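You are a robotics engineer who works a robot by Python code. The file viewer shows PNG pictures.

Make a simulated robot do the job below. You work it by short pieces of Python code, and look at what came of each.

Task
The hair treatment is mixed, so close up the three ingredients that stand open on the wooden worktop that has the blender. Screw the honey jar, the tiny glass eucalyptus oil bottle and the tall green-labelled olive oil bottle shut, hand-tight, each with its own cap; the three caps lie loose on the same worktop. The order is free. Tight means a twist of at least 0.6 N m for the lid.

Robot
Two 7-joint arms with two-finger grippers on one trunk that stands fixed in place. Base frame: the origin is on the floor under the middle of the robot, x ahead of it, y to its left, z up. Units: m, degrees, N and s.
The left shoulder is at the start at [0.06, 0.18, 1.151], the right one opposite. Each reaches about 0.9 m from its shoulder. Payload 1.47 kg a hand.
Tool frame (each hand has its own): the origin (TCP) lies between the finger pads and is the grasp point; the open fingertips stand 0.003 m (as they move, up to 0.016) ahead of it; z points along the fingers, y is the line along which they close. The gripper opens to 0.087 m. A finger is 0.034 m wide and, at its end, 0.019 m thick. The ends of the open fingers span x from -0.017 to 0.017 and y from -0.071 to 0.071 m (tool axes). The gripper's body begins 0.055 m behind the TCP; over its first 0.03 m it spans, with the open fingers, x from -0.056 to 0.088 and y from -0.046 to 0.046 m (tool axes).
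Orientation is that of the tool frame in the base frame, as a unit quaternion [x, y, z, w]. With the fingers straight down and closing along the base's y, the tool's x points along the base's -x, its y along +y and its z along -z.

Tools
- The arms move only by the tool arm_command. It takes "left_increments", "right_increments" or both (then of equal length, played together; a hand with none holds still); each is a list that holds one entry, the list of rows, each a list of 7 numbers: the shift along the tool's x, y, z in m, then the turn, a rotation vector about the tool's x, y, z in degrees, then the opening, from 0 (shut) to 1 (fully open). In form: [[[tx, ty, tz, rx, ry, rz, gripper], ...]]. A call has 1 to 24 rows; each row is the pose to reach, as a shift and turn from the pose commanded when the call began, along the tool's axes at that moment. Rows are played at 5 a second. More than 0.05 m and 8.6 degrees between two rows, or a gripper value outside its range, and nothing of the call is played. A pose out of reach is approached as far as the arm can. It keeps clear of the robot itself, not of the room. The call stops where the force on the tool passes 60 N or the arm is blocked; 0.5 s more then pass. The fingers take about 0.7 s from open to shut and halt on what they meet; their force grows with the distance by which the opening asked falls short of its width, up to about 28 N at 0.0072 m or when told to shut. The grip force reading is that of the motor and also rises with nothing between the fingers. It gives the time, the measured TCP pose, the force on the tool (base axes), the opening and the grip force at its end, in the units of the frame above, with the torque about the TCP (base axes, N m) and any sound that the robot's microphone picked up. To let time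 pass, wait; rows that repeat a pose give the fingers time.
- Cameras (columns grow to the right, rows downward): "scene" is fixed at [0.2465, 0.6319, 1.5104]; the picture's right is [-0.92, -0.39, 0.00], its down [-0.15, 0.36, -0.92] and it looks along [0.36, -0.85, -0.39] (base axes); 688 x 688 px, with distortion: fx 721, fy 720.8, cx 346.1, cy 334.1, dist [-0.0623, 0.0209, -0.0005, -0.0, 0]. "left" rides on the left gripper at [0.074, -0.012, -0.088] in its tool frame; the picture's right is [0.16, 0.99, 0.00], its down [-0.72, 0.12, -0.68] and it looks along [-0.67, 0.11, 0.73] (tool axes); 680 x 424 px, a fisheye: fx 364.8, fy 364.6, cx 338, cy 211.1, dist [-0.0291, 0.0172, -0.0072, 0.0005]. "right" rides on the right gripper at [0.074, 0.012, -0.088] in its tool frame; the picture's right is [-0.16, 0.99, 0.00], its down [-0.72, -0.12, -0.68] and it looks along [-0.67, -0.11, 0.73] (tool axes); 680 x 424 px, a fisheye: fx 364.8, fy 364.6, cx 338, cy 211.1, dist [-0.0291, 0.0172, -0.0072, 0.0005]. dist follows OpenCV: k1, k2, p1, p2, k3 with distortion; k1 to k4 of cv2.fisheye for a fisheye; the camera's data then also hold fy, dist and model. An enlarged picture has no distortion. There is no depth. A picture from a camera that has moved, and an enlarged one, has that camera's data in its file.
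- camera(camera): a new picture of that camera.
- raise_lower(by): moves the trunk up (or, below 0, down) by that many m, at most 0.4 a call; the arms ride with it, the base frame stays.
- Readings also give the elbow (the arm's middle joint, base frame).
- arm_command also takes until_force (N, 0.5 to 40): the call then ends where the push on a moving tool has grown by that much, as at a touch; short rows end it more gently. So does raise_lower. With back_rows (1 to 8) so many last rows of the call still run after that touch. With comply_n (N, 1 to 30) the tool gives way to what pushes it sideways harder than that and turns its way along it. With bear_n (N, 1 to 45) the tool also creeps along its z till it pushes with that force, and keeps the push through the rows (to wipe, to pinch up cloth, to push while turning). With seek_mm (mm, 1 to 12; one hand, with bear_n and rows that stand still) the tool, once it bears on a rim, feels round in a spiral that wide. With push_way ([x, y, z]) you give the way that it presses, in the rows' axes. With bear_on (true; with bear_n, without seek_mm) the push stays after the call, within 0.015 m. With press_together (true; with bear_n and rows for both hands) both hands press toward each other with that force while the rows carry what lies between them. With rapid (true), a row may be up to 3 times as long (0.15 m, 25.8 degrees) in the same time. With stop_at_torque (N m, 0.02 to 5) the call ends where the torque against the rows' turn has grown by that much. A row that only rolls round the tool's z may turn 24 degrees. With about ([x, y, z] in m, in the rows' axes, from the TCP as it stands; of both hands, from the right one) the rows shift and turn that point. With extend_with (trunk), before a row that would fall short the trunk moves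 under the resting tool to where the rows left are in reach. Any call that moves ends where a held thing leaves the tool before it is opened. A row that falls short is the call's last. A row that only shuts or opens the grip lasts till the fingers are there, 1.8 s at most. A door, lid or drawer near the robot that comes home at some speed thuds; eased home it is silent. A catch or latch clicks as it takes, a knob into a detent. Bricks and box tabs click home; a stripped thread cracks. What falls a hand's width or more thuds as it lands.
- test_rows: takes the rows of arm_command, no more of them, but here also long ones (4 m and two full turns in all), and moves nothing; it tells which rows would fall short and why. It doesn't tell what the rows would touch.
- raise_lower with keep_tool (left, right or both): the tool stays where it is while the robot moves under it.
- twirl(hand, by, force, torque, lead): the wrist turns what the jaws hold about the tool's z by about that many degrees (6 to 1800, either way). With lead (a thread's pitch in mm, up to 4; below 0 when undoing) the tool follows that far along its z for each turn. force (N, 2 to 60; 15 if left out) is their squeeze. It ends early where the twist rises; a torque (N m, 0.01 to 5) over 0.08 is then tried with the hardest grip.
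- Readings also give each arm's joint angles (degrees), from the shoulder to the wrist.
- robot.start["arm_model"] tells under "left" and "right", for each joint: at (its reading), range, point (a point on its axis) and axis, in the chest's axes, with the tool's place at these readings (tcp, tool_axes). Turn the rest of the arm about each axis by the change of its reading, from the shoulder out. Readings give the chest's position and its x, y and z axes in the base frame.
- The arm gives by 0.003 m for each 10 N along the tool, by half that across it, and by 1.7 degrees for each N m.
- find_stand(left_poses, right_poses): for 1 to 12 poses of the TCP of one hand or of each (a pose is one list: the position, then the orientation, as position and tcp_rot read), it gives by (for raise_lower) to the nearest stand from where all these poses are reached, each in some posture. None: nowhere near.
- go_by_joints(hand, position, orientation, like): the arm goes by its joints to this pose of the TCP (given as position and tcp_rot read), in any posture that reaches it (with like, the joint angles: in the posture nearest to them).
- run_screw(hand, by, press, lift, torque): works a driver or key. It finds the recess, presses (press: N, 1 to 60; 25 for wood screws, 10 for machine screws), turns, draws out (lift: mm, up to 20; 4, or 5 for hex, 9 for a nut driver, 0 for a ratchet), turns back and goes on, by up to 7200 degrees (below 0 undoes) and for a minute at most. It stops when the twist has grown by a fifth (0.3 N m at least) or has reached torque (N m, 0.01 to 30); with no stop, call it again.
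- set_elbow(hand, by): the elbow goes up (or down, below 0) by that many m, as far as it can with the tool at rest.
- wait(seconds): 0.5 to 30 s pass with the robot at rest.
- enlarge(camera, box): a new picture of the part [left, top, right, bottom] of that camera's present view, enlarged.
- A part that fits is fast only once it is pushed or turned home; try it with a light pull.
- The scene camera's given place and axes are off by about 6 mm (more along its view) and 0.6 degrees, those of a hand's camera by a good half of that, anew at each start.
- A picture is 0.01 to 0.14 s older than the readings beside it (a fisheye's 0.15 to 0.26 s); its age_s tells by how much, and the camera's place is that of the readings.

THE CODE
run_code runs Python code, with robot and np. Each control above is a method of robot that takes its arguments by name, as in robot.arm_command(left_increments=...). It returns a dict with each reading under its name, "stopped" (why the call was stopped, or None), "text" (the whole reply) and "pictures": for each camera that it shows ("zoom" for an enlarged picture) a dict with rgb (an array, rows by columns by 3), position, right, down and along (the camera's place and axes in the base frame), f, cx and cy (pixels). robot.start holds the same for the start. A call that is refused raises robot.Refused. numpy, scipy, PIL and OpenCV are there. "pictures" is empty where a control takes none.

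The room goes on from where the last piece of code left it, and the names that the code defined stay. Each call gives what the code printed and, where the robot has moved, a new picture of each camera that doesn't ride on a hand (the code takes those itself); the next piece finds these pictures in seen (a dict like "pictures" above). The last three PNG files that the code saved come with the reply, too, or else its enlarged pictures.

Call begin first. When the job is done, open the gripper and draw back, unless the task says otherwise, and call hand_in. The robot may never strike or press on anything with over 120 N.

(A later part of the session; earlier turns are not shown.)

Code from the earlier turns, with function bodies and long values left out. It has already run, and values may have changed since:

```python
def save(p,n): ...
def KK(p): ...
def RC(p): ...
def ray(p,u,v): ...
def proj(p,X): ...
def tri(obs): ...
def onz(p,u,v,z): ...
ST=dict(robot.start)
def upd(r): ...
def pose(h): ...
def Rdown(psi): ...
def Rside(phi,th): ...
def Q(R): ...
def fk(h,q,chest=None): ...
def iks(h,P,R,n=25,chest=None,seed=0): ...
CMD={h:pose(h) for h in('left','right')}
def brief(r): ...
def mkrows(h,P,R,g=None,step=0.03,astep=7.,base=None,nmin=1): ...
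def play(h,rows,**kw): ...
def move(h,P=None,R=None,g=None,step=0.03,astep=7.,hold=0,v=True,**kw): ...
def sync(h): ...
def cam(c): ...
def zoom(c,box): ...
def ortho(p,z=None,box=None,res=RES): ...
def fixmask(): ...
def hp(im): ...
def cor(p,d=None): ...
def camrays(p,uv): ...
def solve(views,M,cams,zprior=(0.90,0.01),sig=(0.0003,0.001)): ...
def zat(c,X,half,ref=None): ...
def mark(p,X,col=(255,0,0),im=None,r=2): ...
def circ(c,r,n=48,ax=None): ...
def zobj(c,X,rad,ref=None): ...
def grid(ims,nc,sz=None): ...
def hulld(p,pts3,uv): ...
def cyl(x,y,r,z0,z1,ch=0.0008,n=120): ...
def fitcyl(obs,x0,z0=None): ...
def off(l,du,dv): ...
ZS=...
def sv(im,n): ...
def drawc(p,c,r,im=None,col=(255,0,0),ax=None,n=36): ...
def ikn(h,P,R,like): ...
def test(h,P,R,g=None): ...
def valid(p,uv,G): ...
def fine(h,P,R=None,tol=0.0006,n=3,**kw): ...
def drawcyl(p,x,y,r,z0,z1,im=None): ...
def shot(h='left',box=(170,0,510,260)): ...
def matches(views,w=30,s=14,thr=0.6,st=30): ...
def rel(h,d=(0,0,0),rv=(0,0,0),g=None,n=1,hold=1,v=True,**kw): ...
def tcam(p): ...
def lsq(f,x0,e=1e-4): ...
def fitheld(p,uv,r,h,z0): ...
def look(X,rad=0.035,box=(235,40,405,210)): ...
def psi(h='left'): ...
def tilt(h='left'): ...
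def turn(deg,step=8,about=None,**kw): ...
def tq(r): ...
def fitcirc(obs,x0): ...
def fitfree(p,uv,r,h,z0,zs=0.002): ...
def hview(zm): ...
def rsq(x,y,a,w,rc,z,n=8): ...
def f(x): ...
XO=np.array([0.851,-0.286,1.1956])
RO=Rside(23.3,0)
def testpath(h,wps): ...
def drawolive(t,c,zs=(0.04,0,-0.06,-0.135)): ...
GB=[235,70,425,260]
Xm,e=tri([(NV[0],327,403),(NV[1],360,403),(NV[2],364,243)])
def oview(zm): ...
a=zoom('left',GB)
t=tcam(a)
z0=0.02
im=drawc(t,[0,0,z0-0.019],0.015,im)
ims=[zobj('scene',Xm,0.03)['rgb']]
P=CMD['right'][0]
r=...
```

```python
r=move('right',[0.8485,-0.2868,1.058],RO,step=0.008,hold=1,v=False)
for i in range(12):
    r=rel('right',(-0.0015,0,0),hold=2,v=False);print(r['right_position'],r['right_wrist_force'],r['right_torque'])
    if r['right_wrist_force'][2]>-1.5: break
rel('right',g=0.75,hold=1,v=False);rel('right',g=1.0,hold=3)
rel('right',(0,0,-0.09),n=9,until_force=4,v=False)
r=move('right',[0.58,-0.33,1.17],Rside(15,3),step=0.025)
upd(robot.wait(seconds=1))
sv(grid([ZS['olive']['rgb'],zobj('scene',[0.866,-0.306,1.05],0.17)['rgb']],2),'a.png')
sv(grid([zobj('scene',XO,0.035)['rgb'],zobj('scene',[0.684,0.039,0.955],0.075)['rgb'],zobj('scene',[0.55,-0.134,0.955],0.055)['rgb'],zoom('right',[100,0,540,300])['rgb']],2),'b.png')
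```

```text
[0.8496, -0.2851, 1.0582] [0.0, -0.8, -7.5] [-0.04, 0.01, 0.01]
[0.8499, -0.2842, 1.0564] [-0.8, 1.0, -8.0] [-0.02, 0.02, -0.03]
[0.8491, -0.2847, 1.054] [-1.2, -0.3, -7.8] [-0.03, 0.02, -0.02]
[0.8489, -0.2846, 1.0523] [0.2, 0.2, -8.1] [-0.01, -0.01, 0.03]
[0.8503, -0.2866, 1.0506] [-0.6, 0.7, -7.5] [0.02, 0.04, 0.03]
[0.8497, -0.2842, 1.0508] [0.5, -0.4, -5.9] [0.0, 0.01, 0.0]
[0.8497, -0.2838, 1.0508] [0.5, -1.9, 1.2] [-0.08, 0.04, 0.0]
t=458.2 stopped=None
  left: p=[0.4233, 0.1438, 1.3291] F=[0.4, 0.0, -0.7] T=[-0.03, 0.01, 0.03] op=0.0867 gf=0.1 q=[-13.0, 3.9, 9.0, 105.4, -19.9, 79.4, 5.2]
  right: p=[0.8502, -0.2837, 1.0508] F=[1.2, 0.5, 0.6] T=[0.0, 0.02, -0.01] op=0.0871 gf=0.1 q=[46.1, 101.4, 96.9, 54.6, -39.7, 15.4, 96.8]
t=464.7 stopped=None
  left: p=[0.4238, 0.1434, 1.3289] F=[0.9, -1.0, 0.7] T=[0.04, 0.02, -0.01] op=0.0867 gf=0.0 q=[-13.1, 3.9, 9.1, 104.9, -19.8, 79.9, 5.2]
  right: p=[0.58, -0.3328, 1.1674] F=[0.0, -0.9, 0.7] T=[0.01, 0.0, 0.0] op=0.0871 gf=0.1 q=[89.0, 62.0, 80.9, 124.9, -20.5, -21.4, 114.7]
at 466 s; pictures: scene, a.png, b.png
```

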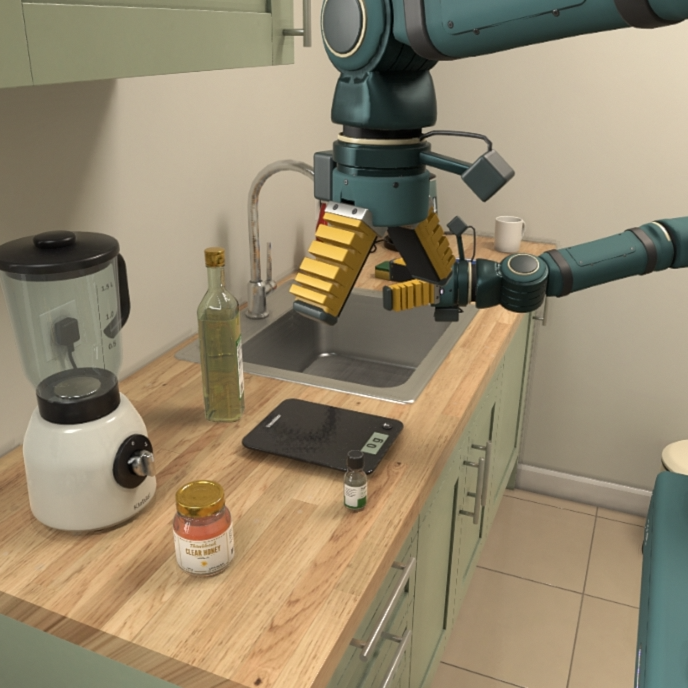

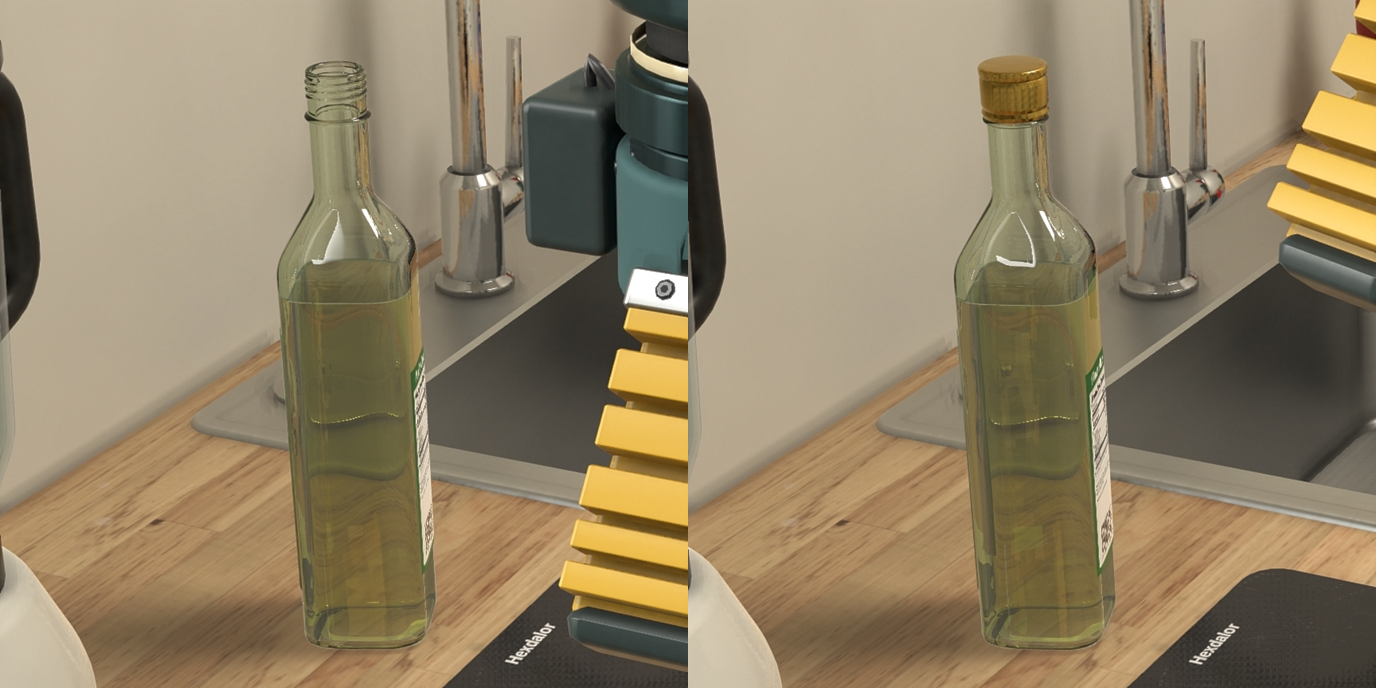

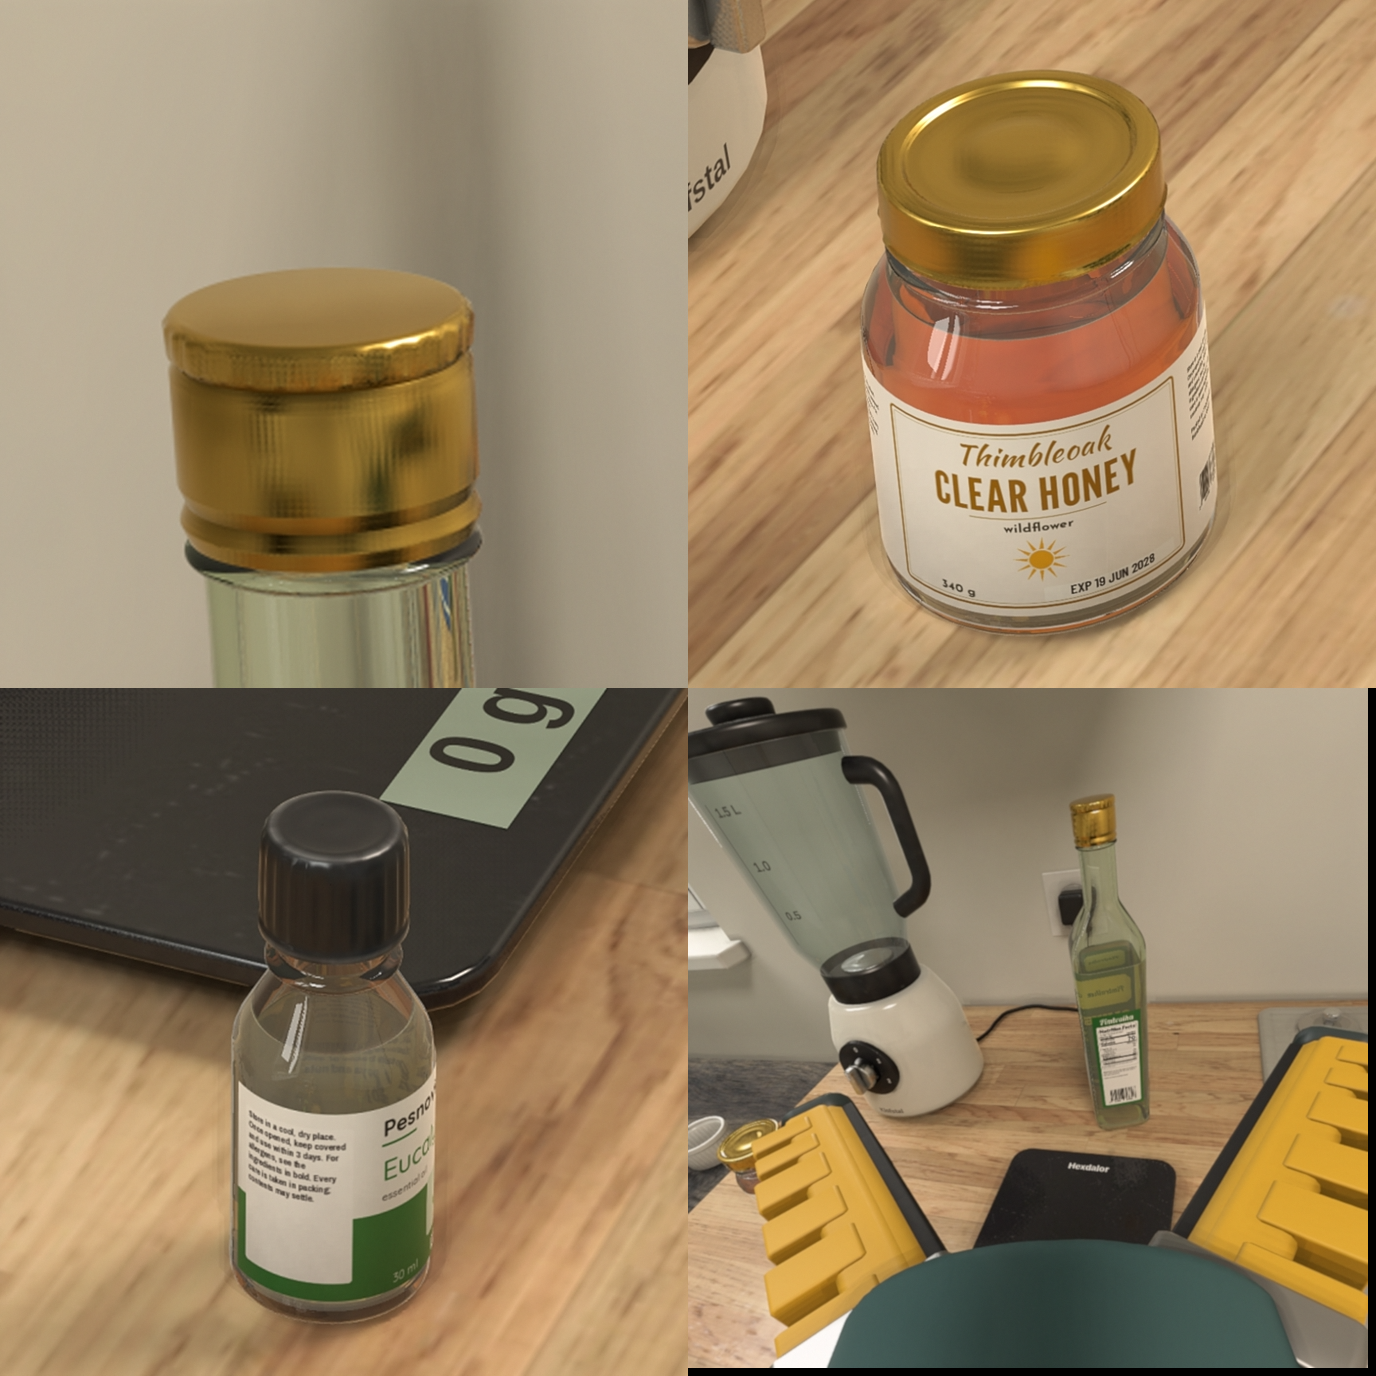

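Request:
hand_in()

```text
Handed in.
```

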